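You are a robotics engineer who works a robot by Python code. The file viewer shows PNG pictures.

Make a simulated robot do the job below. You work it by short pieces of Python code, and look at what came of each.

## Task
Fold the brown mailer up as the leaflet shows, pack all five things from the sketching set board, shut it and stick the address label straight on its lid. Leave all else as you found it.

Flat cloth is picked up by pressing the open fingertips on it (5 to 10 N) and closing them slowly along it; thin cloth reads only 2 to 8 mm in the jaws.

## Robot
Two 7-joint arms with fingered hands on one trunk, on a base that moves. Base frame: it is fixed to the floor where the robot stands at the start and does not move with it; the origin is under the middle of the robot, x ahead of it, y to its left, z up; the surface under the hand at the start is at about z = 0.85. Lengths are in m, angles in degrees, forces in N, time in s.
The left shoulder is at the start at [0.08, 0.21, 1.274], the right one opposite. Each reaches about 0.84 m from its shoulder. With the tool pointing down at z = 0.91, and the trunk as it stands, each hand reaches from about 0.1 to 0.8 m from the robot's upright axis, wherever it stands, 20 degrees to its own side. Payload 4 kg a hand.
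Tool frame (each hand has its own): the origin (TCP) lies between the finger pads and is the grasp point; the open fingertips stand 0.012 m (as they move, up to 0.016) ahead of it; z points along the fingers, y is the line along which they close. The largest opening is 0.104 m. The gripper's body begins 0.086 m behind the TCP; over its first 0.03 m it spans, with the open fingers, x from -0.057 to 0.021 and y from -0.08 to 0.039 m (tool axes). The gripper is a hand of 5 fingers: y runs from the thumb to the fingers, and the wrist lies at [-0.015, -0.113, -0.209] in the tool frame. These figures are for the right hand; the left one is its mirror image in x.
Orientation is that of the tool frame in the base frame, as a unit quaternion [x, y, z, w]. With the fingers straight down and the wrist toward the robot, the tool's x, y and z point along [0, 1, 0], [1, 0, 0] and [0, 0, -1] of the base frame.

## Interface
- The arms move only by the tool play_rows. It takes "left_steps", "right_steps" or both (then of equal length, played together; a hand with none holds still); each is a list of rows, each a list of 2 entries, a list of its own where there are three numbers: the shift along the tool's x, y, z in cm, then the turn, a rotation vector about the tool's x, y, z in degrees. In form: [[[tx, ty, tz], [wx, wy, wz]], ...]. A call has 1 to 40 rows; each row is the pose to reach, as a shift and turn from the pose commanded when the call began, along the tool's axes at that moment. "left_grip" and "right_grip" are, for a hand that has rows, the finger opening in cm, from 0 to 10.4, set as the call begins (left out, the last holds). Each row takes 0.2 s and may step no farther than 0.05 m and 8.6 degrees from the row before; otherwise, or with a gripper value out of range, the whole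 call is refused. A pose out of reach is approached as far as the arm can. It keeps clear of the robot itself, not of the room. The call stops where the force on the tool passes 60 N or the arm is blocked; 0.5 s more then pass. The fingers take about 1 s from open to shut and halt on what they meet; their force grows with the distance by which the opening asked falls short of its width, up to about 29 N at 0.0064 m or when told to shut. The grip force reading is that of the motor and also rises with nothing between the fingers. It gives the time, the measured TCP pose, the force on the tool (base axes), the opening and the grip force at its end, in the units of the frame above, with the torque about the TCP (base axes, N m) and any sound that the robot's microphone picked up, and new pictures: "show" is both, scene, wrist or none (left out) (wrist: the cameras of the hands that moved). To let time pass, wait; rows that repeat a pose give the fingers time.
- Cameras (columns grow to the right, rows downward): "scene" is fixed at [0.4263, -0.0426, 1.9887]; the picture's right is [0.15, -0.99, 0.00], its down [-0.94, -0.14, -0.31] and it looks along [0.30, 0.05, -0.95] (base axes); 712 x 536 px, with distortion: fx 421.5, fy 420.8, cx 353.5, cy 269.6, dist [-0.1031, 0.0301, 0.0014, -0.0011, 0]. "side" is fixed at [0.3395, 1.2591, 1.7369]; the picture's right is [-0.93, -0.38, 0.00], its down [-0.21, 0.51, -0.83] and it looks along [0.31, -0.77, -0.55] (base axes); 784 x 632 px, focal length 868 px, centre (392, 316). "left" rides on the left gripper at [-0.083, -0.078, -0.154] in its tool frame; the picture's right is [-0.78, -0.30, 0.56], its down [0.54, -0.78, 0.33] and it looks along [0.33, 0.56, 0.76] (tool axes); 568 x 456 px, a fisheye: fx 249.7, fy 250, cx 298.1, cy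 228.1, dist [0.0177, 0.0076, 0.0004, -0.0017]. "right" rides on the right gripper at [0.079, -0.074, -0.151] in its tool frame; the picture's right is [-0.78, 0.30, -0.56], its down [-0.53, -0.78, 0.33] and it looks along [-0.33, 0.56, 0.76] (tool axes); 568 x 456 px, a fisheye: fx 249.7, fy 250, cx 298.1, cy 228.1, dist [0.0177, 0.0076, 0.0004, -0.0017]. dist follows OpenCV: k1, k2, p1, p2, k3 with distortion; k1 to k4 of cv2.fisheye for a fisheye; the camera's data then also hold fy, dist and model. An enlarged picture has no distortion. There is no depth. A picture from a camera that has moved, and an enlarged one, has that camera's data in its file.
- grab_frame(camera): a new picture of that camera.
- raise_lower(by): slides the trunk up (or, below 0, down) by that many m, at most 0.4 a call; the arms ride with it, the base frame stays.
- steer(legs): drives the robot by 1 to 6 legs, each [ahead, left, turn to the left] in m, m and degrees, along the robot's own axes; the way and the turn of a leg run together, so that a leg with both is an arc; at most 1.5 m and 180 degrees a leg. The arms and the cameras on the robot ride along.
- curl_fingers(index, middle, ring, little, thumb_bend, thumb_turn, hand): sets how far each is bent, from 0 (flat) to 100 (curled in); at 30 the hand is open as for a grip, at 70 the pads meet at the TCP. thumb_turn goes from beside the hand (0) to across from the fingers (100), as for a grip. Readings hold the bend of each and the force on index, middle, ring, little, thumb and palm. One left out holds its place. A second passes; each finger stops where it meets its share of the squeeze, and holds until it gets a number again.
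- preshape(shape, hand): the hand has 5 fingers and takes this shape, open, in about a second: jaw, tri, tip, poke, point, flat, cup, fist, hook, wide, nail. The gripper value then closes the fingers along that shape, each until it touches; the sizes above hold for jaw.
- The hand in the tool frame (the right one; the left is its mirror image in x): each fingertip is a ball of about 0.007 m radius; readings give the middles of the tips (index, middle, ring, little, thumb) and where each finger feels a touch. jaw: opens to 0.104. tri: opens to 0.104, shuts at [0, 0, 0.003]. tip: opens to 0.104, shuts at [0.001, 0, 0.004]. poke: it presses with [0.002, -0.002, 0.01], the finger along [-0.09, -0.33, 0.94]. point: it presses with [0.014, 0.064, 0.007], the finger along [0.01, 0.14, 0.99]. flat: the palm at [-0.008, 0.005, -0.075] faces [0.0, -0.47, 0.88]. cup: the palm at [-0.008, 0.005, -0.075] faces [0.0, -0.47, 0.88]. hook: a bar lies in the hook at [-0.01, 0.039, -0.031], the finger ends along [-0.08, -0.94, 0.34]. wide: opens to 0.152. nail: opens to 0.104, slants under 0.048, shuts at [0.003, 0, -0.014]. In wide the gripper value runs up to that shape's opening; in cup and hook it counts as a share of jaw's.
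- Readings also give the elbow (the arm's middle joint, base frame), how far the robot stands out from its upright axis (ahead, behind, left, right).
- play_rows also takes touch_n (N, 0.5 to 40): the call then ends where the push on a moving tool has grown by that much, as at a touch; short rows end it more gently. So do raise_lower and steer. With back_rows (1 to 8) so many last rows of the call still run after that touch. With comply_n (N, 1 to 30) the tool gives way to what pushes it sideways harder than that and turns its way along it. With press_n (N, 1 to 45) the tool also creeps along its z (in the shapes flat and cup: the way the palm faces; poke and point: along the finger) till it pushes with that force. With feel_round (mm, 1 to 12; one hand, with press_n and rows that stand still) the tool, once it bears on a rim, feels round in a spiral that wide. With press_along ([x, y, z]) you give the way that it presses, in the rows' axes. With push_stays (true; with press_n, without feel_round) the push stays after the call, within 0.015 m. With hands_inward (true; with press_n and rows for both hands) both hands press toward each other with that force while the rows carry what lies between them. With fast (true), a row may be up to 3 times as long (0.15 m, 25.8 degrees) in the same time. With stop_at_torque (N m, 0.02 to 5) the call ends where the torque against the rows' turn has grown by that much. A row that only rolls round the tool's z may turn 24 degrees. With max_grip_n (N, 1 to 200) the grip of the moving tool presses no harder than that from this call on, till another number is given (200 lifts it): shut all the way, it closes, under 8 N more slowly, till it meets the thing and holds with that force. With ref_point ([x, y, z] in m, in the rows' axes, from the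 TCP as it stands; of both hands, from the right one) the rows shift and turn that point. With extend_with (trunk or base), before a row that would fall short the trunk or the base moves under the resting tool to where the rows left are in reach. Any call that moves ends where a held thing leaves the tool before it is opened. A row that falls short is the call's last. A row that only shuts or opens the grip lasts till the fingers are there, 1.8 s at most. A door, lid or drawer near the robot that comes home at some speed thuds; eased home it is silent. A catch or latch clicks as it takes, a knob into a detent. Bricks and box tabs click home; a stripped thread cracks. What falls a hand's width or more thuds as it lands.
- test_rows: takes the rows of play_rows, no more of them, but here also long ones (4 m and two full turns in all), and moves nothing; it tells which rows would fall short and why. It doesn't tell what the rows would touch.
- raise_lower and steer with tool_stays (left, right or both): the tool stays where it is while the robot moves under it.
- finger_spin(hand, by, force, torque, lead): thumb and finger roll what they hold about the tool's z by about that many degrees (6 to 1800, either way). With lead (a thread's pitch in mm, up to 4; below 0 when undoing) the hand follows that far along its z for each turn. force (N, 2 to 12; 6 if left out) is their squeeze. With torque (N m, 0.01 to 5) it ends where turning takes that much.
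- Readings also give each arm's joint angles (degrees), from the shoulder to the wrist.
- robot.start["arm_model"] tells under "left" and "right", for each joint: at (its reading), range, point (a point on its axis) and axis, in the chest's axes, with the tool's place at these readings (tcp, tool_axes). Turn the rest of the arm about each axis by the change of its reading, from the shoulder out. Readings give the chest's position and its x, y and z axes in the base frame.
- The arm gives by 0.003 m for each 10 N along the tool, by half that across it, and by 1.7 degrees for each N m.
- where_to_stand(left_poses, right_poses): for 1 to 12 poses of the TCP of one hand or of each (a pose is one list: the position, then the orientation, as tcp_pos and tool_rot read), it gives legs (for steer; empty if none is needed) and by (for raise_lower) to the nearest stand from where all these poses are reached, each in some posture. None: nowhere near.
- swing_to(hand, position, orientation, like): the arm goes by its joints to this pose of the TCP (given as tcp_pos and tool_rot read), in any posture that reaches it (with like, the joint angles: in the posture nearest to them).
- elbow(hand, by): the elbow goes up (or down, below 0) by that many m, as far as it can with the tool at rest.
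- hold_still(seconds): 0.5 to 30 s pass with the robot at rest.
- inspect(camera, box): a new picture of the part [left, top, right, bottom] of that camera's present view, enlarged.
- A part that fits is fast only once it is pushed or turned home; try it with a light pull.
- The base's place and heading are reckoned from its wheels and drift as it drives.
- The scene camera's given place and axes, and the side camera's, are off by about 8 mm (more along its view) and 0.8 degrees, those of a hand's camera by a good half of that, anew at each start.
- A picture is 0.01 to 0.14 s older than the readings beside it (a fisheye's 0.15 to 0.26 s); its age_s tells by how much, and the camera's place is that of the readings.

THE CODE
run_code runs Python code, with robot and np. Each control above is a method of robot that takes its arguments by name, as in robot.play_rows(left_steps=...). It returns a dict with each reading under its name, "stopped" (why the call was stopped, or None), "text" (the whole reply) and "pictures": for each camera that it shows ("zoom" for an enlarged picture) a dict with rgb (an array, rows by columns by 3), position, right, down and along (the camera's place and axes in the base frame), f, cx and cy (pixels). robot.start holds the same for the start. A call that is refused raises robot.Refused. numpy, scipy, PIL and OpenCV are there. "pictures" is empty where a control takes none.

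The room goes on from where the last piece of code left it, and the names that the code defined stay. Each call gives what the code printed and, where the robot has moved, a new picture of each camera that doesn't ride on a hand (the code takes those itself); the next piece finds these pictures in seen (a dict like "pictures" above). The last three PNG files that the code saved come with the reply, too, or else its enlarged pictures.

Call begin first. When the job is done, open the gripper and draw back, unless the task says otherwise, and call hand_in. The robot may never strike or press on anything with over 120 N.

Request:
begin()

```text
The code runs in /workdir/runs/start0.
time_s: 0.0
left_tcp_pos: [0.5266, 0.1407, 1.1215]
left_tool_rot: [0.708, 0.707, -0.001, -0.001]
left_ft_force: [0.3, -0.9, -0.6]
left_ft_torque: [0.0, 0.04, -0.01]
left_grip_width: 0.1038
left_finger_force: 0.0
left_shape: jaw
left_bend: [30.0, 30.0, 30.0, 30.0, 30.0, 97.0]
left_finger forces: [0.0, 0.0, 0.0, 0.1, 0.0, 0.0]
left_fingertips: [[-0.005, 0.0578, 0.0032], [0.0112, 0.0584, 0.0036], [0.0277, 0.0599, -0.0002], [0.0432, 0.0567, -0.0195], [0.0002, -0.059, 0.0019]]
left_joint angles: [-5.5, 48.3, -4.8, 103.6, -2.6, -115.2, 8.0]
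left_elbow: [0.2874, 0.1911, 1.0605]
right_tcp_pos: [0.5262, -0.2238, 1.0515]
right_tool_rot: [0.707, 0.707, -0.001, 0.0]
right_ft_force: [-0.8, 0.3, 0.0]
right_ft_torque: [0.03, -0.01, -0.01]
right_grip_width: 0.1038
right_finger_force: 0.1
right_shape: jaw
right_bend: [30.0, 30.0, 30.0, 30.0, 30.0, 97.0]
right_finger forces: [0.0, 0.1, 0.0, 0.0, 0.0, 0.0]
right_fingertips: [[0.0058, 0.0582, 0.0027], [-0.0111, 0.0592, 0.004], [-0.028, 0.0593, -0.0002], [-0.0434, 0.0566, -0.0192], [0.0008, -0.059, 0.0021]]
right_joint angles: [10.7, 35.2, -7.1, 105.8, 6.4, -103.5, 0.1]
right_elbow: [0.2324, -0.2428, 1.0132]
trunk travel left (down, up): [-0.649, 0.191]
robot x, y, heading: [0.0003, -0.0022, -0.3]
stands out: [0.603, 0.27, 0.28, 0.29]
chest position: [0.0032, -0.0004, 1.2741]
chest axes: [[1.0, 0.0, -0.0028], [0.0, 1.0, 0.0003], [0.0028, -0.0003, 1.0]]
at 0 s; pictures: scene, side
```

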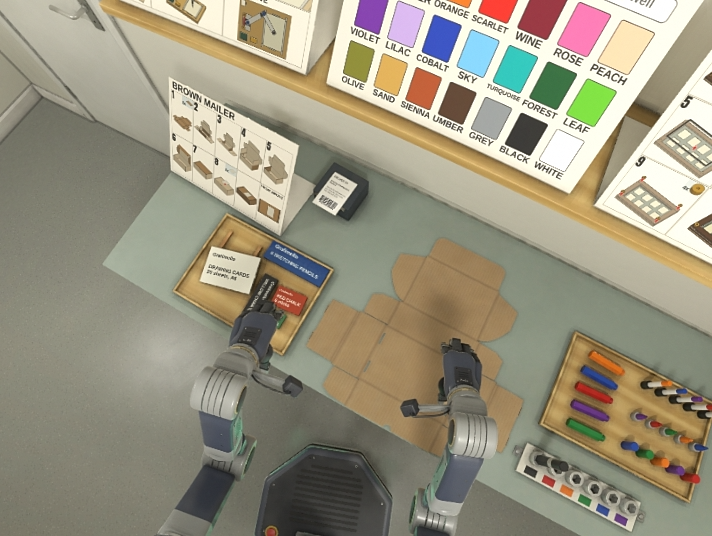

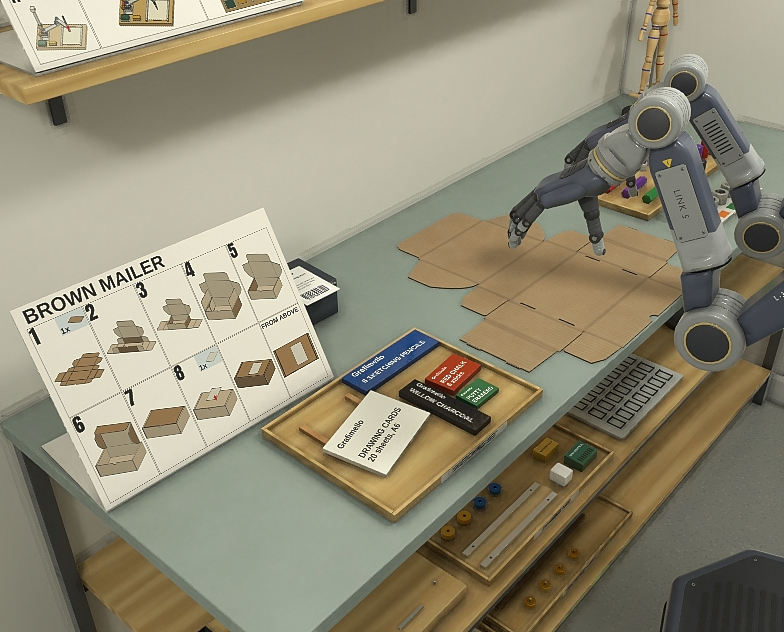

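```python
from PIL import Image
import json
print(robot.start.keys())
r=robot.inspect(camera='side', box=[0,200,340,520])
Image.fromarray(r['pictures']['zoom']['rgb']).save('z1.png')
print(r['pictures']['zoom']['rgb'].shape)
r=robot.inspect(camera='side', box=[30,290,170,410])
Image.fromarray(r['pictures']['zoom']['rgb']).save('z2.png')
r=robot.inspect(camera='side', box=[150,230,300,350])
Image.fromarray(r['pictures']['zoom']['rgb']).save('z3.png')
print(r['text'])
```

```text
dict_keys(['stopped', 'text', 'time_s', 'left_tcp_pos', 'left_tool_rot', 'left_ft_force', 'left_ft_torque', 'left_grip_width', 'left_finger_force', 'left_shape', 'left_bend', 'left_finger forces', 'left_fingertips', 'left_joint angles', 'left_elbow', 'right_tcp_pos', 'right_tool_rot', 'right_ft_force', 'right_ft_torque', 'right_grip_width', 'right_finger_force', 'right_shape', 'right_bend', 'right_finger forces', 'right_fingertips', 'right_joint angles', 'right_elbow', 'trunk travel left (down, up)', 'robot x, y, heading', 'stands out', 'chest position', 'chest axes', 'pictures', 'arm_model'])
(632, 784, 3)
5.23 times; it has an f, cx and cy of its own
at 0 s; pictures: z1.png, z2.png, z3.png
```

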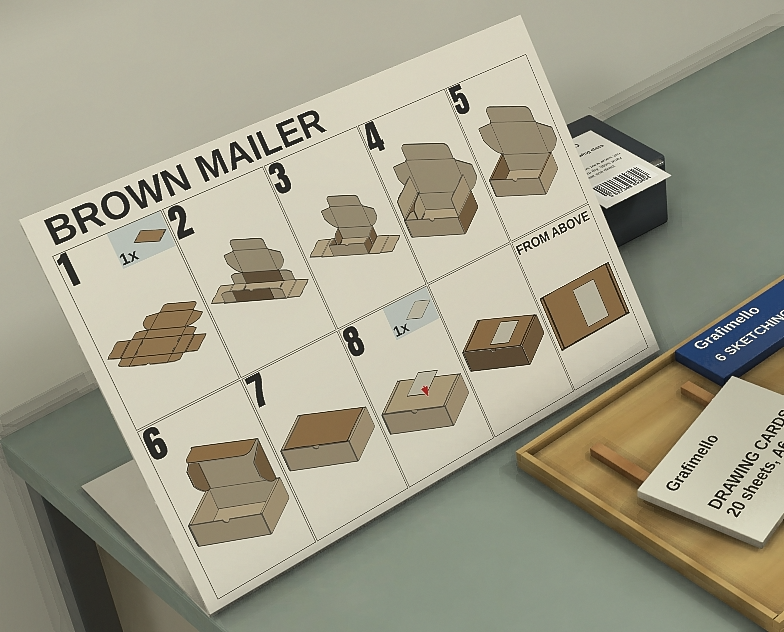

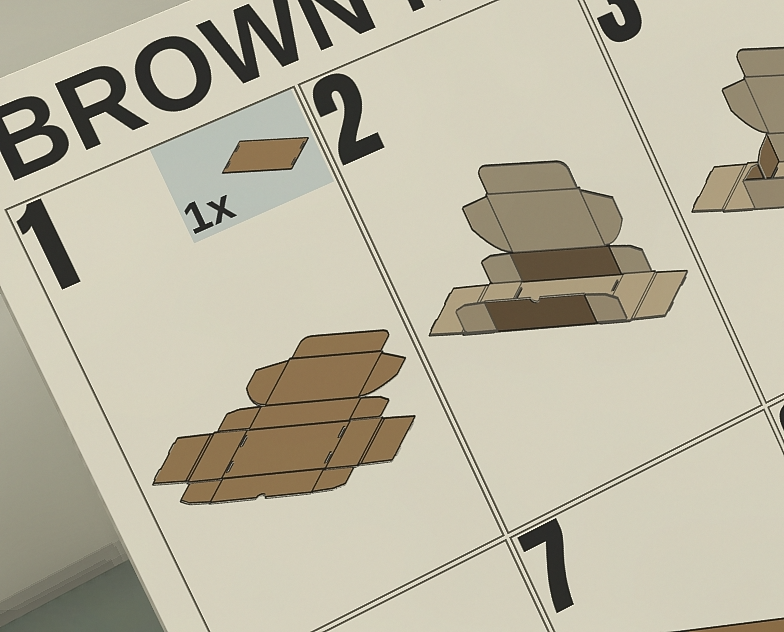

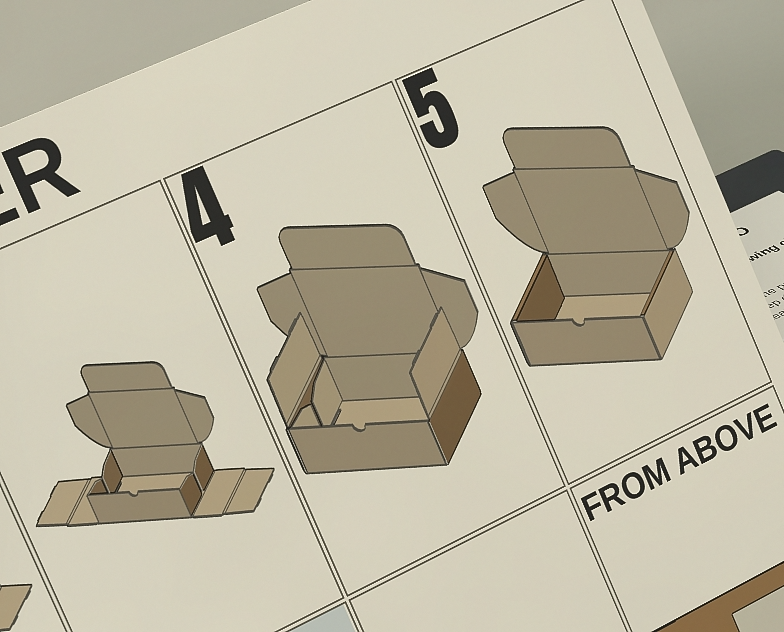

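```python
r=robot.inspect(camera='side', box=[80,385,200,485])
Image.fromarray(r['pictures']['zoom']['rgb']).save('z1.png')
r=robot.inspect(camera='side', box=[180,315,330,430])
Image.fromarray(r['pictures']['zoom']['rgb']).save('z2.png')
r=robot.inspect(camera='scene', box=[150,70,310,240])
Image.fromarray(r['pictures']['zoom']['rgb']).save('z3.png')
print(r['text'])
```

```text
3.00 times; it has an f, cx and cy of its own
at 0 s; pictures: z1.png, z2.png, z3.png
```

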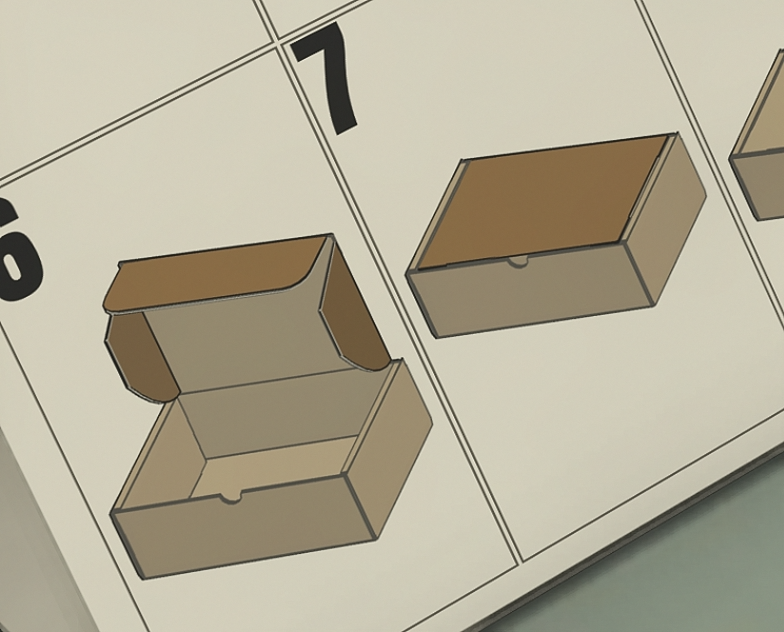

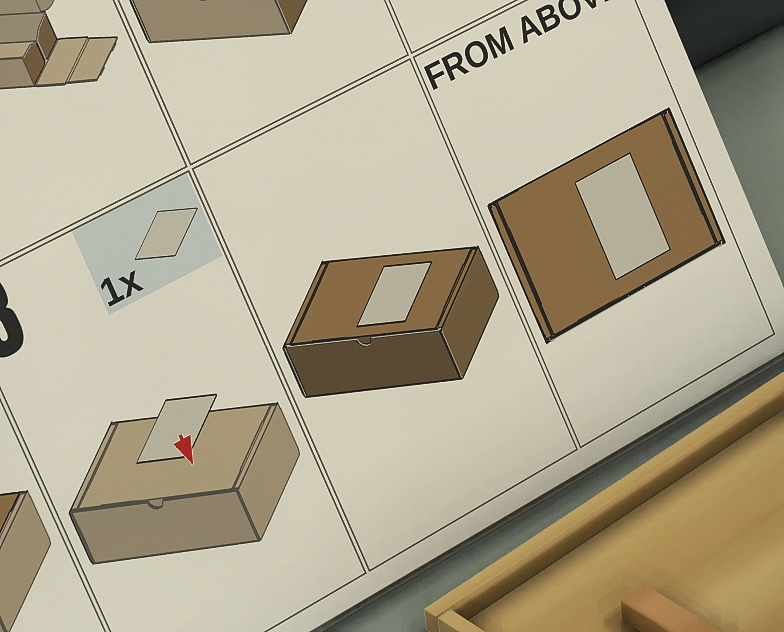

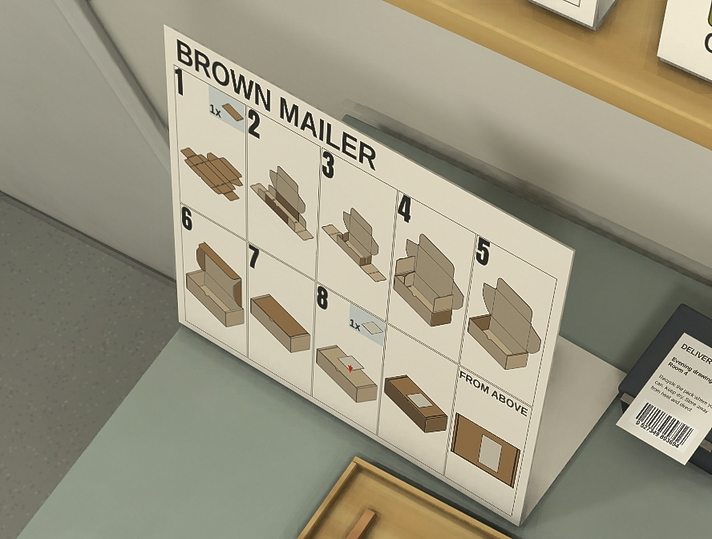

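```python
r=robot.inspect(camera='scene', box=[290,225,540,465])
Image.fromarray(r['pictures']['zoom']['rgb']).save('z1.png')
r=robot.inspect(camera='side', box=[380,190,700,400])
Image.fromarray(r['pictures']['zoom']['rgb']).save('z2.png')
r=robot.inspect(camera='side', box=[250,310,560,540])
Image.fromarray(r['pictures']['zoom']['rgb']).save('z3.png')
print(robot.start['arm_model'])
```

```text
{'left': {'at': [-5.47, 48.31, -4.84, 103.57, -2.59, -115.18, 8.02], 'range': [[-107.0, 107.0], [-66.0, 124.0], [-147.0, 147.0], [2.0, 147.0], [-164.0, 164.0], [-115.0, 115.0], [-172.0, 172.0]], 'point': [[0.0763, 0.2104, 0.0703], [0.0765, 0.2103, 0.0003], [0.1435, 0.2039, -0.0594], [0.287, 0.1919, -0.2136], [0.3133, 0.1818, -0.1196], [0.4065, 0.1561, 0.06], [0.4488, 0.1561, 0.0043]], 'axis': [[-0.0028, 0.0003, 1.0], [-0.0954, -0.9954, 0.0], [-0.7452, 0.0714, 0.663], [-0.1508, -0.9865, -0.0632], [-0.4566, 0.1262, -0.8807], [-0.111, -0.9902, -0.0844], [-0.6046, -0.0001, 0.7965]], 'slides': [False, False, False, False, False, False, False], 'tcp': [0.5207, 0.1411, -0.1488], 'tool_axes': [[0.0, 1.0, 0.0001], [1.0, 0.0, 0.0035], [0.0035, 0.0001, -1.0]]}, 'right': {'at': [10.68, 35.18, -7.05, 105.78, 6.4, -103.48, 0.05], 'range': [[-107.0, 107.0], [-66.0, 124.0], [-147.0, 147.0], [2.0, 147.0], [-164.0, 164.0], [-115.0, 115.0], [-172.0, 172.0]], 'point': [[0.0763, -0.2096, 0.0704], [0.0765, -0.2097, 0.0004], [0.1276, -0.2193, -0.073], [0.2306, -0.2412, -0.2558], [0.276, -0.2389, -0.1689], [0.4051, -0.2387, -0.011], [0.4475, -0.2387, -0.0667]], 'axis': [[0.0028, -0.0003, -1.0], [-0.1853, -0.9827, -0.0003], [0.5684, -0.107, -0.8157], [-0.0855, -0.9938, 0.0708], [0.6328, 0.0007, 0.7743], [0.0008, -1.0, 0.0003], [0.6055, 0.0002, -0.7958]], 'slides': [False, False, False, False, False, False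, False], 'tcp': [0.5195, -0.2237, -0.2197], 'tool_axes': [[0.0, 1.0, 0.0003], [1.0, 0.0, 0.0046], [0.0046, 0.0003, -1.0]]}}
at 0 s; pictures: z1.png, z2.png, z3.png
```

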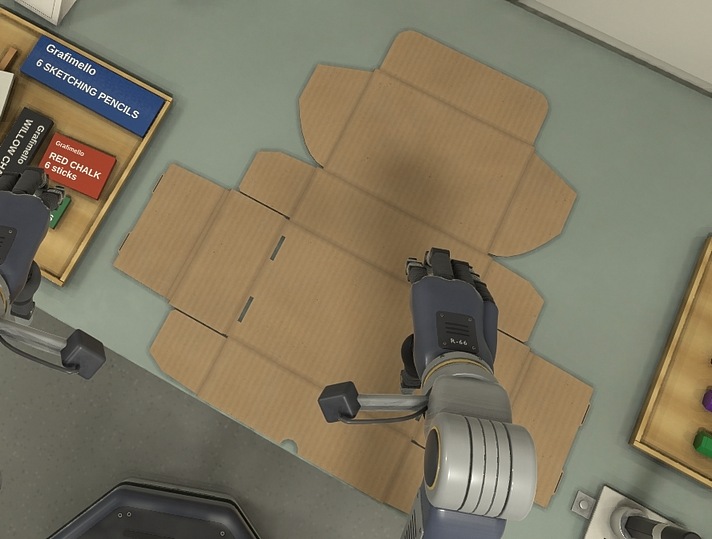

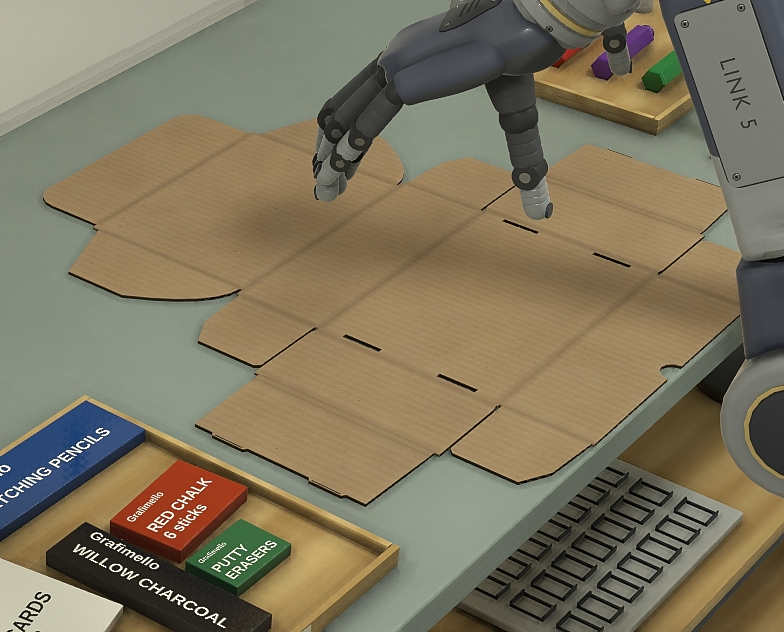

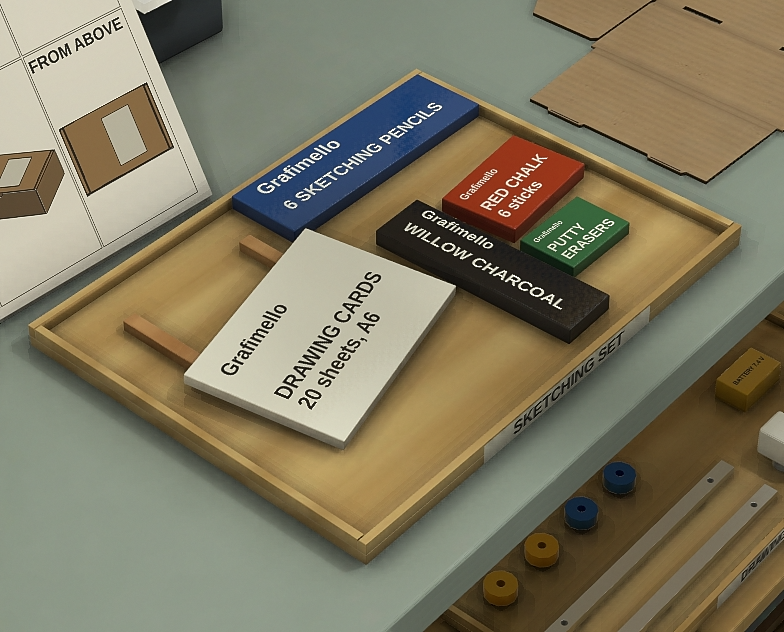

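```python
import cv2, numpy as np
from PIL import Image, ImageDraw
from scipy.spatial.transform import Rotation as R, Slerp
np.set_printoptions(precision=4, suppress=True, linewidth=160)
def camaxes(c): return np.array([c['right'],c['down'],c['along']],float)
def proj(c,P):
    P=np.asarray(P,float); sh=P.shape[:-1]
    Q=(P.reshape(-1,3)-np.array(c['position']))@camaxes(c).T
    x=Q[:,0]/Q[:,2]; y=Q[:,1]/Q[:,2]
    fx=c['f']; fy=c.get('fy',fx); d=c.get('dist'); m=c.get('model')
    if d is not None and len(d)==4:
        r=np.hypot(Q[:,0],Q[:,1]); th=np.arctan2(r,Q[:,2])
        td=th*(1+d[0]*th**2+d[1]*th**4+d[2]*th**6+d[3]*th**8)
        x=Q[:,0]/np.maximum(r,1e-9)*td; y=Q[:,1]/np.maximum(r,1e-9)*td
    elif d is not None and len(d)==5:
        r2=x*x+y*y; k=1+d[0]*r2+d[1]*r2**2+d[4]*r2**3
        x,y=x*k+2*d[2]*x*y+d[3]*(r2+2*x*x), y*k+d[2]*(r2+2*y*y)+2*d[3]*x*y
    return np.stack([fx*x+c['cx'],fy*y+c['cy']],-1).reshape(sh+(2,))
def ray(c,uv):
    fx=c['f']; fy=c.get('fy',fx); d=c.get('dist')
    K=np.array([[fx,0,c['cx']],[0,fy,c['cy']],[0,0,1.]])
    p=np.array(uv,float).reshape(1,1,2)
    if d is not None and len(d)==4:
        x=(uv[0]-c['cx'])/fx; y=(uv[1]-c['cy'])/fy; td=np.hypot(x,y); th=td
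        for i in range(20): th=td/(1+d[0]*th**2+d[1]*th**4+d[2]*th**6+d[3]*th**8)
        v=np.array([x/max(td,1e-9)*np.sin(th),y/max(td,1e-9)*np.sin(th),np.cos(th)])
    elif d is not None and len(d)==5:
        q=cv2.undistortPoints(p,K,np.array(d,float))[0,0]; v=np.array([q[0],q[1],1])
    else: v=np.array([(uv[0]-c['cx'])/fx,(uv[1]-c['cy'])/fy,1])
    v=v@camaxes(c); return np.array(c['position'],float), v/np.linalg.norm(v)
def onz(c,uv,z):
    o,v=ray(c,uv); return o+v*(z-o[2])/v[2]
def tri(*obs):
    A=np.zeros((3,3)); b=np.zeros(3); rs=[]
    for c,uv in obs:
        o,v=ray(c,uv); M=np.eye(3)-np.outer(v,v); A+=M; b+=M@o; rs.append((o,M))
    p=np.linalg.solve(A,b); return p,[np.linalg.norm(M@(p-o)) for o,M in rs]
for k,v in robot.start['pictures'].items(): print(k,{a:b for a,b in v.items() if a!='rgb'})
sc=robot.start['pictures']['scene']; sd=robot.start['pictures']['side']
for uv in [(104,263),(305,385),(600,530)]: print('edge',onz(sc,uv,0.85))
def ortho(c,x0,x1,y0,y1,z,res=0.001,T=None):
    xs=np.arange(x1,x0,-res); ys=np.arange(y1,y0,-res)
    X,Y=np.meshgrid(xs,ys,indexing='ij'); P=np.stack([X,Y,np.full_like(X,z)],-1)
    if T is not None: P=T(P)
    uv=proj(c,P).astype(np.float32)
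    return cv2.remap(np.ascontiguousarray(c['rgb']),uv[...,0],uv[...,1],cv2.INTER_CUBIC)
Image.fromarray(ortho(sc,0.1,1.2,-0.8,0.7,0.85,0.0015)).save('z1.png')
Image.fromarray(ortho(sd,0.1,1.2,-0.8,0.7,0.85,0.0015)).save('z2.png')
```

```text
scene {'position': array([ 0.4263, -0.0426,  1.9887]), 'right': array([ 0.1493, -0.9888,  0.    ]), 'down': array([-0.9411, -0.1421, -0.307 ]), 'along': array([ 0.3035,  0.0458, -0.9517]), 'f': 421.5, 'cx': 353.5, 'cy': 269.6, 'fy': 420.8, 'dist': array([-0.1031,  0.0301,  0.0014, -0.0011,  0.    ]), 'model': 'radial', 'age_s': 0.087}
right {'position': array([ 0.4501, -0.1468,  1.2032]), 'right': array([ 0.298 , -0.7762,  0.5558]), 'down': array([-0.7762, -0.5359, -0.3321]), 'along': array([ 0.5556, -0.3325, -0.7621]), 'f': 249.7, 'cx': 298.1, 'cy': 228.1, 'fy': 250.0, 'dist': array([ 0.0177,  0.0076,  0.0004, -0.0017]), 'model': 'fisheye', 'age_s': 0.228}
left {'position': array([0.4484, 0.0585, 1.2771]), 'right': array([-0.2974, -0.7752, -0.5573]), 'down': array([-0.7767,  0.536 , -0.3309]), 'along': array([ 0.5552,  0.3345, -0.7615]), 'f': 249.7, 'cx': 298.1, 'cy': 228.1, 'fy': 250.0, 'dist': array([ 0.0177,  0.0076,  0.0004, -0.0017]), 'model': 'fisheye', 'age_s': 0.18}
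side {'position': array([0.3395, 1.2591, 1.7369]), 'right': array([-0.9266, -0.376 ,  0.    ]), 'down': array([-0.2073,  0.5109, -0.8343]), 'along': array([ 0.3137, -0.773 , -0.5514]), 'f': 868.2, 'cx': 392.0, 'cy': 316.0, 'age_s': 0.101}
edge [0.7005 0.7431 0.85  ]
edge [0.455  0.0905 0.85  ]
edge [ 0.2051 -0.7005  0.85  ]
at 0 s; pictures: z1.png, z2.png
```

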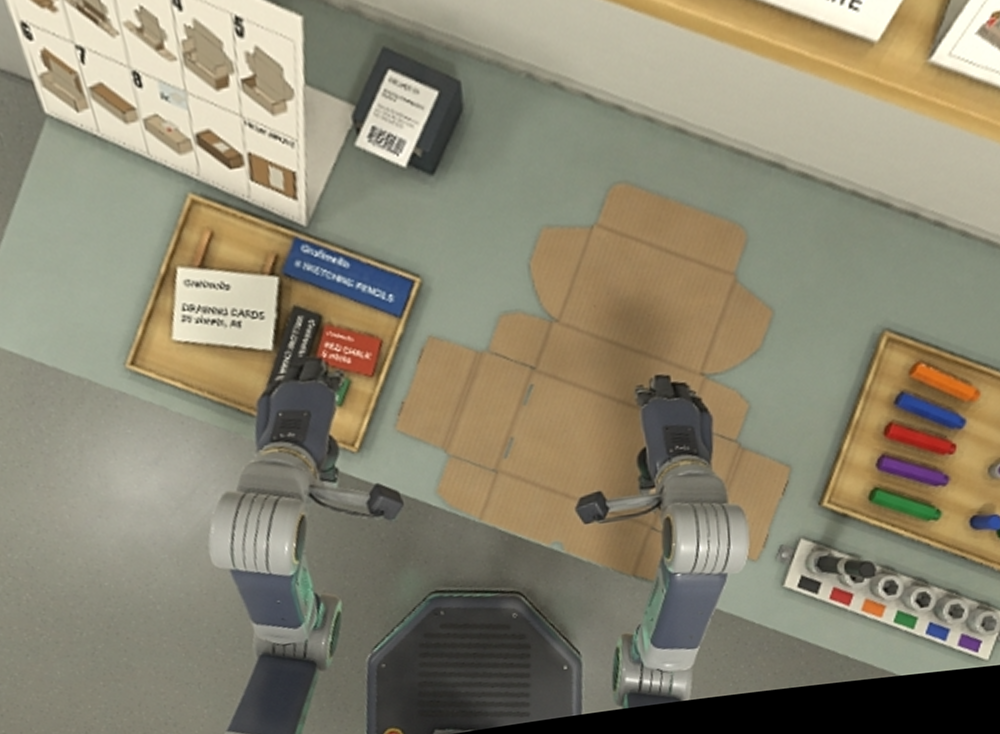

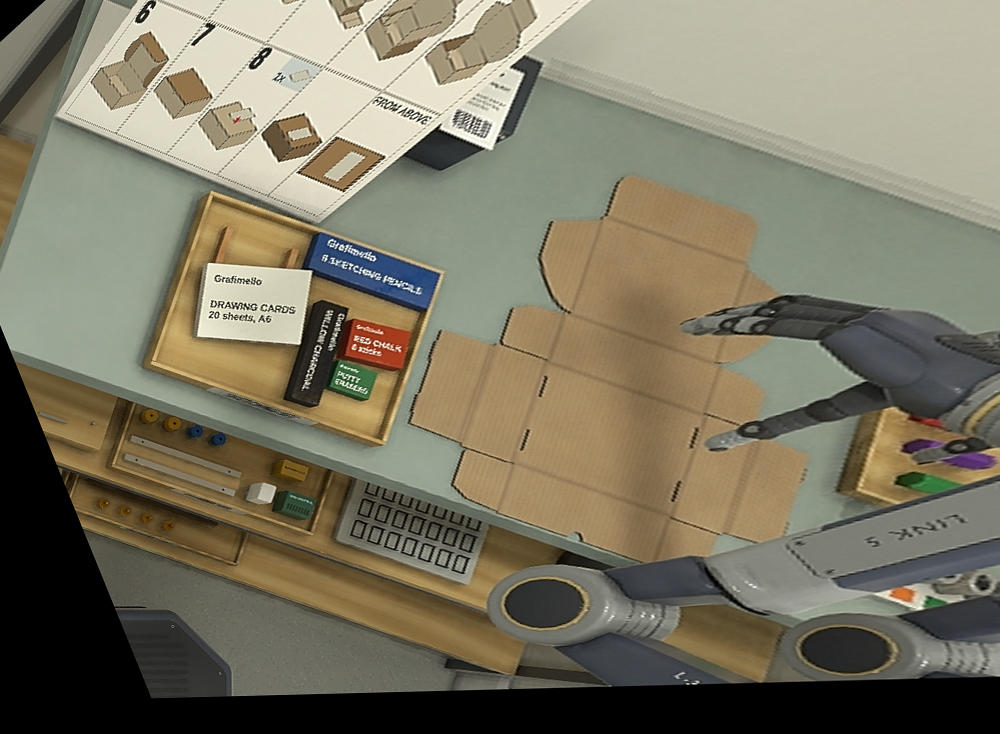

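```python
S=dict(robot.start)
def upd(r):
    for k,v in r.items():
        if k not in('pictures',): S[k]=v
    return r
def brief(r,hands=('left','right')):
    print('t',r.get('time_s'),'stopped',r.get('stopped'))
    for h in hands:
        if h+'_tcp_pos' in r: print(h,np.array(r[h+'_tcp_pos']),np.array(r[h+'_tool_rot']),'F',r[h+'_ft_force'],'w',r[h+'_grip_width'],'ff',r[h+'_finger forces'])
r=upd(robot.steer(legs=[[0,0,-19]]))
print(r['text'])
for h in('left','right'):
    p=robot.grab_frame(camera=h)['pictures'][h]; Image.fromarray(p['rgb']).save(h+'.png')
```

```text
time_s: 1.6
left_tcp_pos: [0.5445, -0.0407, 1.1215]
left_tool_rot: [0.814, 0.58, 0.0, -0.001]
left_ft_force: [-0.3, 0.1, -0.2]
left_ft_torque: [-0.02, 0.01, 0.02]
left_grip_width: 0.1038
left_finger_force: 0.0
left_shape: jaw
left_bend: [30.0, 30.0, 30.0, 30.0, 30.0, 97.0]
left_finger forces: [0.1, 0.0, 0.0, 0.1, 0.0, 0.0]
left_fingertips: [[-0.005, 0.0578, 0.0032], [0.0112, 0.0584, 0.0036], [0.0277, 0.0599, -0.0002], [0.0432, 0.0567, -0.0195], [0.0002, -0.059, 0.0019]]
left_joint angles: [-5.5, 48.3, -4.9, 103.5, -2.6, -115.2, 8.0]
left_elbow: [0.3381, 0.0847, 1.0602]
right_tcp_pos: [0.4227, -0.3842, 1.0515]
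right_tool_rot: [0.815, 0.58, 0.001, -0.002]
right_ft_force: [0.6, 0.4, -0.7]
right_ft_torque: [0.0, 0.01, 0.01]
right_grip_width: 0.1038
right_finger_force: 0.1
right_shape: jaw
right_bend: [30.0, 30.0, 30.0, 30.0, 30.0, 97.0]
right_finger forces: [0.1, 0.0, 0.1, 0.0, 0.1, 0.0]
right_fingertips: [[0.0058, 0.0582, 0.0027], [-0.0111, 0.0592, 0.004], [-0.028, 0.0593, -0.0002], [-0.0434, 0.0566, -0.0192], [0.0008, -0.059, 0.0021]]
right_joint angles: [10.7, 35.3, -7.0, 105.7, 6.5, -103.5, 0.0]
right_elbow: [0.1409, -0.306, 1.0177]
trunk travel left (down, up): [-0.649, 0.191]
robot x, y, heading: [0.0013, 0.0019, -18.7]
stands out: [0.603, 0.27, 0.281, 0.29]
chest position: [0.0033, -0.0009, 1.2741]
chest axes: [[0.9447, -0.328, -0.0028], [0.328, 0.9447, -0.0003], [0.0028, -0.0006, 1.0]]
at 2 s; pictures: scene, side, left.png, right.png
```

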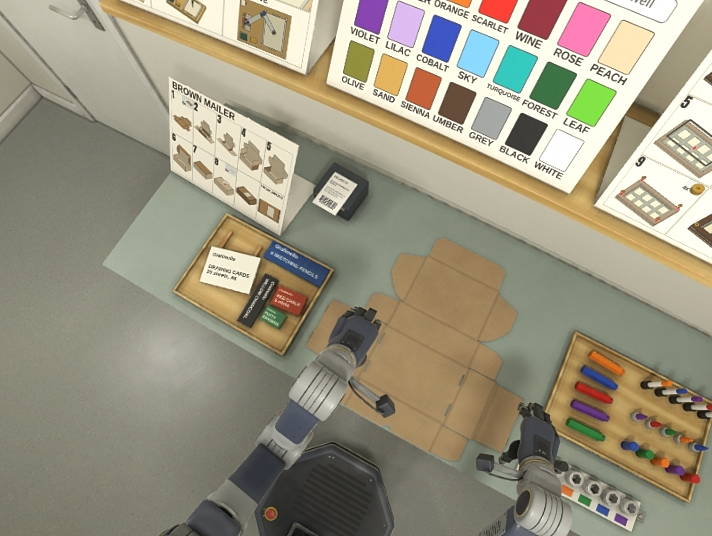

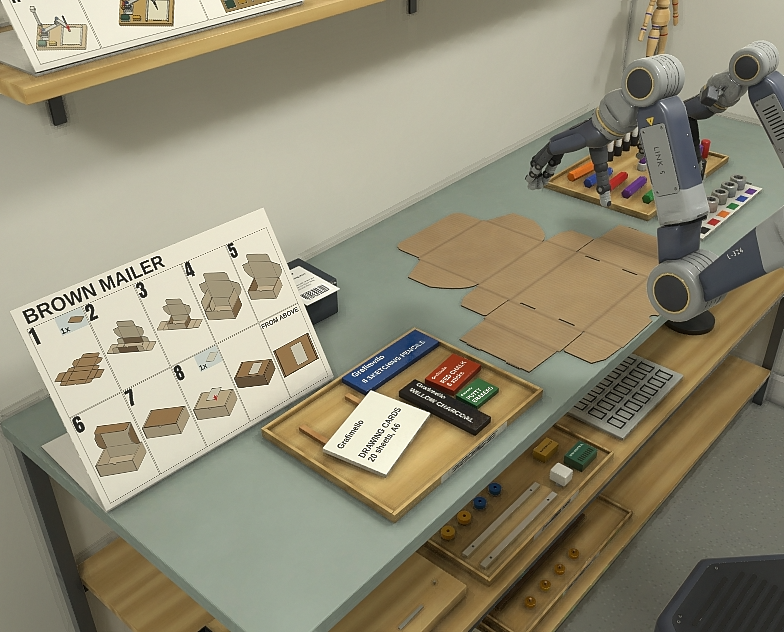

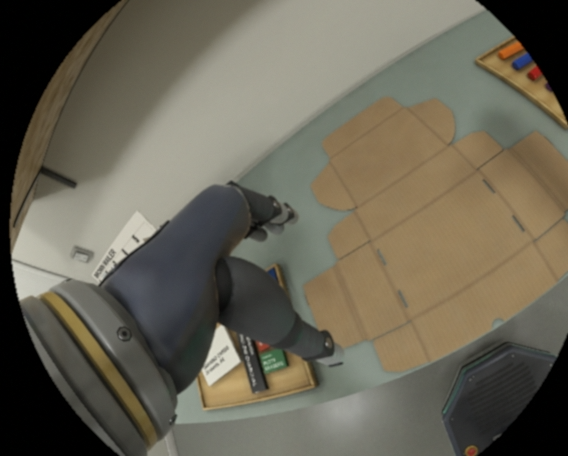

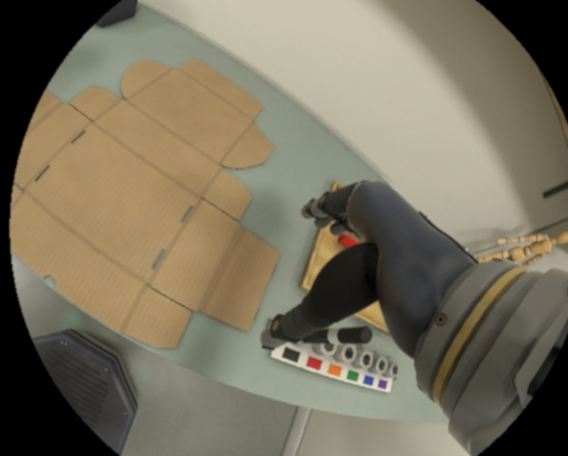

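```python
Rw=R.from_euler('z',-19,degrees=True)   # work frame -> base frame
def toW(c):
    c=dict(c)
    for k in('position','right','down','along'): c[k]=Rw.inv().apply(np.array(c[k],float))
    return c
R0=R.from_matrix(np.array([[0,1,0],[1,0,0],[0,0,-1.]]).T)
def ori(yaw=0,pitch=0,roll=0):
    return R.from_euler('z',yaw,degrees=True)*R.from_euler('y',-pitch,degrees=True)*R.from_euler('x',roll,degrees=True)*R0
def pose(h): return Rw.inv().apply(np.array(S[h+'_tcp_pos'],float)), Rw.inv()*R.from_quat(S[h+'_tool_rot'])
def force(h): return Rw.inv().apply(np.array(S[h+'_ft_force'],float))
def tips(h):
    p,r=pose(h); return p+r.apply(np.array(S[h+'_fingertips'],float))
CMD={h:pose(h) for h in('left','right')}
def sync(h=None):
    for k in([h] if h else('left','right')): CMD[k]=pose(k)
def interp(a,b,n):
    sl=Slerp([0,1],R.concatenate([a[1],b[1]]))
    return [(a[0]+(b[0]-a[0])*t,sl(t)) for t in np.arange(1,n+1)/n]
def nsteps(a,b,dp,da):
    return max(1,int(np.ceil(max(np.linalg.norm(b[0]-a[0])/dp,np.degrees((a[1].inv()*b[1]).magnitude())/da)-1e-6)))
def torows(start,ps):
    return [[[float(x) for x in start[1].inv().apply(p-start[0])*100],[float(x) for x in np.degrees((start[1].inv()*r).as_rotvec())]] for p,r in ps]
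def st(hands=('left','right')):
    for h in hands:
        p,r=pose(h); e=(r*R0.inv()).as_euler('ZYX',degrees=True)
        print(' ',h,'p',p,'ypr',np.round([e[0],-e[1],e[2]],1),'err',np.round((p-CMD[h][0])*1000,1),'F',np.round(force(h),1),'w',S[h+'_grip_width'],'ff',S[h+'_finger forces'],'j',S[h+'_joint angles'])
def extra(r):
    known=('time_s','left_','right_','trunk travel','robot x','stands out','chest ')
    for l in r['text'].split('\n'):
        if l.strip() and not l.startswith(known): print('  >>',l)
def play(L=None,Rr=None,lg=None,rg=None,quiet=False,**kw):
    # L, Rr: lists of absolute poses in W
    n=max(len(L or []),len(Rr or [])); P={}
    if L: P['left']=list(L)+[L[-1]]*(n-len(L))
    if Rr: P['right']=list(Rr)+[Rr[-1]]*(n-len(Rr))
    i=0
    while i<n:
        m=min(40,n-i); a=dict(kw)
        for h in P:
            # keep the turn of one call under 170 degrees
            while m>1 and max(np.degrees((CMD[h][1].inv()*q[1]).magnitude()) for q in P[h][i:i+m])>170: m-=1
        for h in P: a[h+'_steps']=torows(CMD[h],P[h][i:i+m])
        if i==0:
            if lg is not None: a['left_grip']=lg
            if rg is not None: a['right_grip']=rg
        r=upd(robot.play_rows(**a)); extra(r)
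        for h in P:
            CMD[h]=P[h][i+m-1]
            p,q=pose(h)
            if r['stopped'] or any(k in kw for k in('press_n','comply_n')) or np.linalg.norm(p-CMD[h][0])>0.008 or np.degrees((q.inv()*CMD[h][1]).magnitude())>4:
                if not r['stopped'] and not any(k in kw for k in('press_n','comply_n')): print('  !! off target',h,(p-CMD[h][0])*1000,np.degrees((q.inv()*CMD[h][1]).magnitude()))
                sync(h)
        i+=m
        if r['stopped']: print('  STOPPED',r['stopped']); break
    if not quiet: st(tuple(P))
    return r
def tgt(h,t,cur=None):
    cur=cur or CMD[h]
    if isinstance(t,tuple) and len(t)==2: return (cur[0] if t[0] is None else np.array(t[0],float), cur[1] if t[1] is None else t[1])
    return (np.array(t,float),cur[1])
def go(L=None,Rr=None,dp=0.03,da=7,hold=0,**kw):
    T={h:tgt(h,t) for h,t in(('left',L),('right',Rr)) if t is not None}
    n=max(nsteps(CMD[h],T[h],dp,da) for h in T)
    P={h:interp(CMD[h],T[h],n)+[T[h]]*hold for h in T}
    return play(P.get('left'),P.get('right'),**kw)
def g1(h,t,grip=None,**kw):
    return go(L=t,lg=grip,**kw) if h=='left' else go(Rr=t,rg=grip,**kw)
def rel(h,d,**kw): return g1(h,CMD[h][0]+np.array(d,float),**kw)
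def path(h,ts,dp=0.03,da=7):
    cur=CMD[h]; out=[]
    for t in ts:
        t=tgt(h,t,cur); out+=interp(cur,t,nsteps(cur,t,dp,da)); cur=t
    return out
def p1(h,ps,grip=None,**kw):
    return play(L=ps,lg=grip,**kw) if h=='left' else play(Rr=ps,rg=grip,**kw)
def test(h,ts):
    cur=CMD[h]; ps=[]
    for t in ts: cur=tgt(h,t,cur); ps.append(cur)
    r=robot.test_rows(**{h+'_steps':torows(CMD[h],ps)}); print(r['text']); return r
def grab(cam): return toW(robot.grab_frame(camera=cam)['pictures'][cam])
def zoom(cam,box): return toW(robot.inspect(camera=cam,box=[int(b) for b in box])['pictures']['zoom'])
def save(im,n):
    Image.fromarray(im['rgb'] if isinstance(im,dict) else im).save(n+'.png')
st()
go(L=([0.45,0.40,1.10],ori()),Rr=([0.45,-0.40,1.10],ori()))
zs=zoom('scene',[290,225,540,470]); save(zs,'z1')
zd=zoom('side',[380,190,720,400]); save(zd,'z2')
```

```text
left p [0.5281 0.1388 1.1215] ypr [-0.1 -0.1  0.1] err [0. 0. 0.] F [-0.3 -0.  -0.2] w 0.1038 ff [0.1, 0.0, 0.0, 0.1, 0.0, 0.0] j [-5.5, 48.3, -4.9, 103.5, -2.6, -115.2, 8.0]
  right p [ 0.5248 -0.2257  1.0515] ypr [-0.1 -0.1  0.2] err [0. 0. 0.] F [ 0.4  0.6 -0.7] w 0.1038 ff [0.1, 0.0, 0.1, 0.0, 0.1, 0.0] j [10.7, 35.3, -7.0, 105.7, 6.5, -103.5, 0.0]
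  >> left joints allow a turn about the tool's z of: [120.0, -220.0]
  >> right joints allow a turn about the tool's z of: [30.0, -130.0]
  left p [0.4462 0.401  1.1018] ypr [-0.1 -0.1  0.1] err [-3.8  1.   1.8] F [ 0.7 -0.1 -0.2] w 0.1038 ff [0.1, 0.0, 0.1, 0.0, 0.1, 0.0] j [-5.1, 65.8, 60.6, 106.5, -29.7, -115.6, -68.3]
  right p [ 0.4476 -0.3999  1.1004] ypr [-0.2 -0.1  0.2] err [-2.4  0.1  0.4] F [-0.2 -0.4  0.7] w 0.1038 ff [0.1, 0.0, 0.1, 0.0, 0.0, 0.0] j [43.5, 43.2, -5.8, 106.6, 28.9, -115.4, -17.5]
at 5 s; pictures: scene, side, z1.png, z2.png
```

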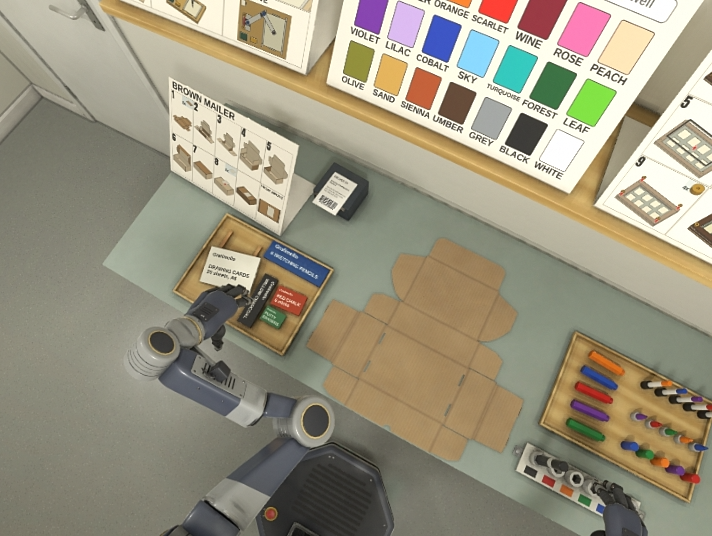

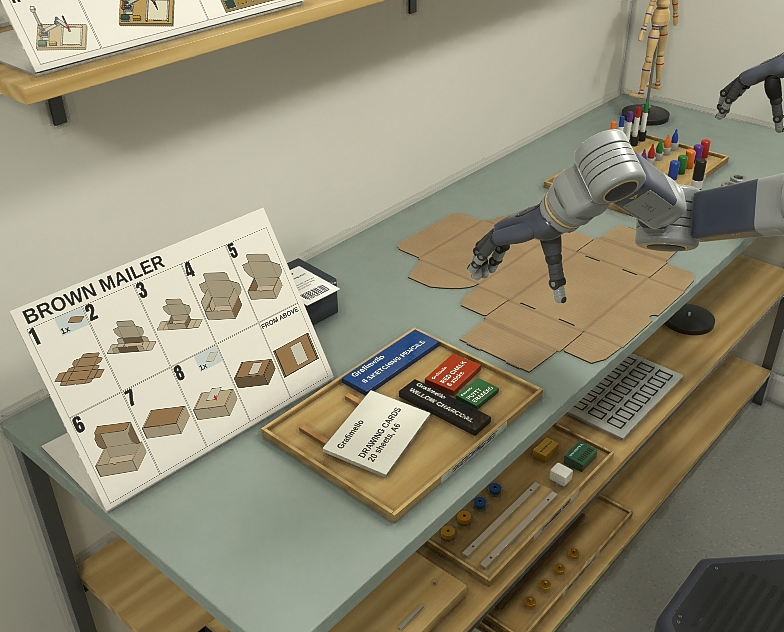

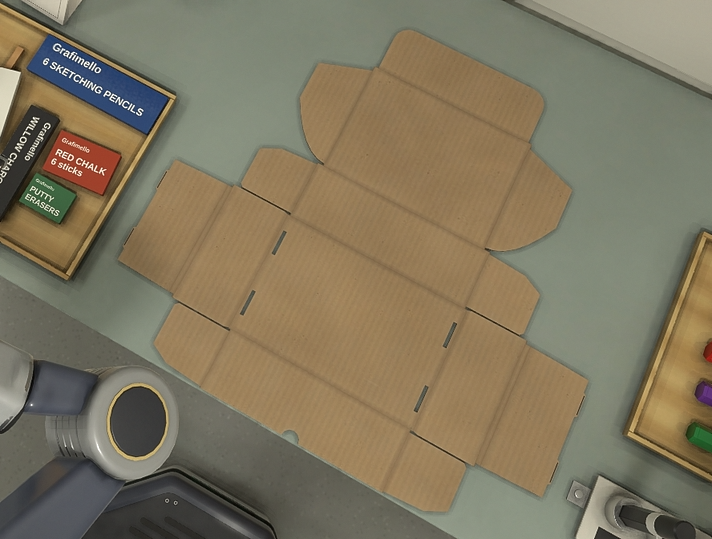

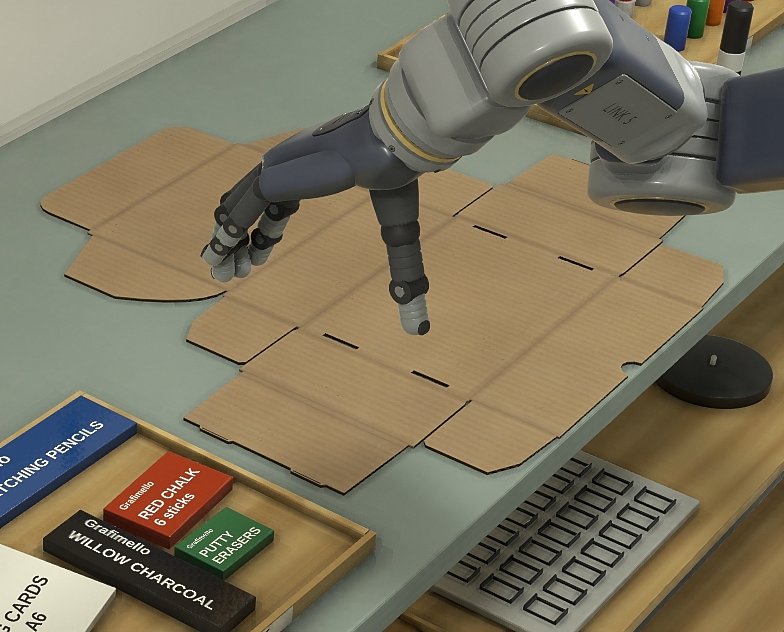

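```python
AM=robot.start['arm_model']
def fk_chest(h,q,links=False):
    m=AM[h]; T=np.eye(4); pts=[]; axs=[]
    for i in range(7):
        a=np.array(m['axis'][i],float); a/=np.linalg.norm(a); p=np.array(m['point'][i])
        pts.append(T[:3,:3]@p+T[:3,3]); axs.append(T[:3,:3]@a)
        Rm=cv2.Rodrigues(a*np.radians(q[i]-m['at'][i]))[0]
        Ti=np.eye(4); Ti[:3,:3]=Rm; Ti[:3,3]=p-Rm@p; T=T@Ti
    P=T[:3,:3]@np.array(m['tcp'])+T[:3,3]; M=T[:3,:3]@np.array(m['tool_axes']).T
    return (P,M,np.array(pts),np.array(axs)) if links else (P,M)
def chest():
    A=np.array(S['chest axes'],float)
    # rows or columns: take the reading that agrees with the heading
    hd=np.radians(S['robot x, y, heading'][2])
    M=A.T if abs(A[0,1]-np.sin(hd))<abs(A[1,0]-np.sin(hd)) else A
    return Rw.inv().apply(np.array(S['chest position'],float)), (Rw.inv()*R.from_matrix(M)).as_matrix()
def fk(h,q,ch=None):
    cp,cm=ch or chest(); P,M=fk_chest(h,q); return cp+cm@P, R.from_matrix(cm@M)
for h in('left','right'):
    a=fk(h,S[h+'_joint angles']); b=pose(h); print(a[0],b[0],np.degrees((a[1].inv()*b[1]).magnitude()))
r=upd(robot.raise_lower(by=0.15)); sync(); st(); print(S['chest position'])
im=ortho(zs,0.36,0.96,-0.36,0.34,0.853,0.0007)
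save(im,'z1')
```

```text
[0.4451 0.401  1.102 ] [0.4462 0.401  1.1018] 0.15753925160019155
[ 0.4459 -0.3987  1.1011] [ 0.4476 -0.3999  1.1004] 0.225906366949691
  left p [0.4488 0.4009 1.25  ] ypr [-0.1 -0.2  0.1] err [0. 0. 0.] F [ 0.2 -0.9  0.1] w 0.1038 ff [0.0, 0.1, 0.1, 0.1, 0.0, 0.0] j [-5.2, 66.1, 60.7, 106.5, -30.0, -115.5, -68.5]
  right p [ 0.4496 -0.4006  1.2515] ypr [-0.1 -0.1  0.2] err [0. 0. 0.] F [ 0.3  0.1 -0.2] w 0.1038 ff [0.1, 0.0, 0.0, 0.0, 0.0, 0.0] j [43.4, 43.6, -5.7, 106.4, 28.9, -115.6, -17.5]
[0.0043, -0.0021, 1.4238]
at 7 s; pictures: scene, side, z1.png
```

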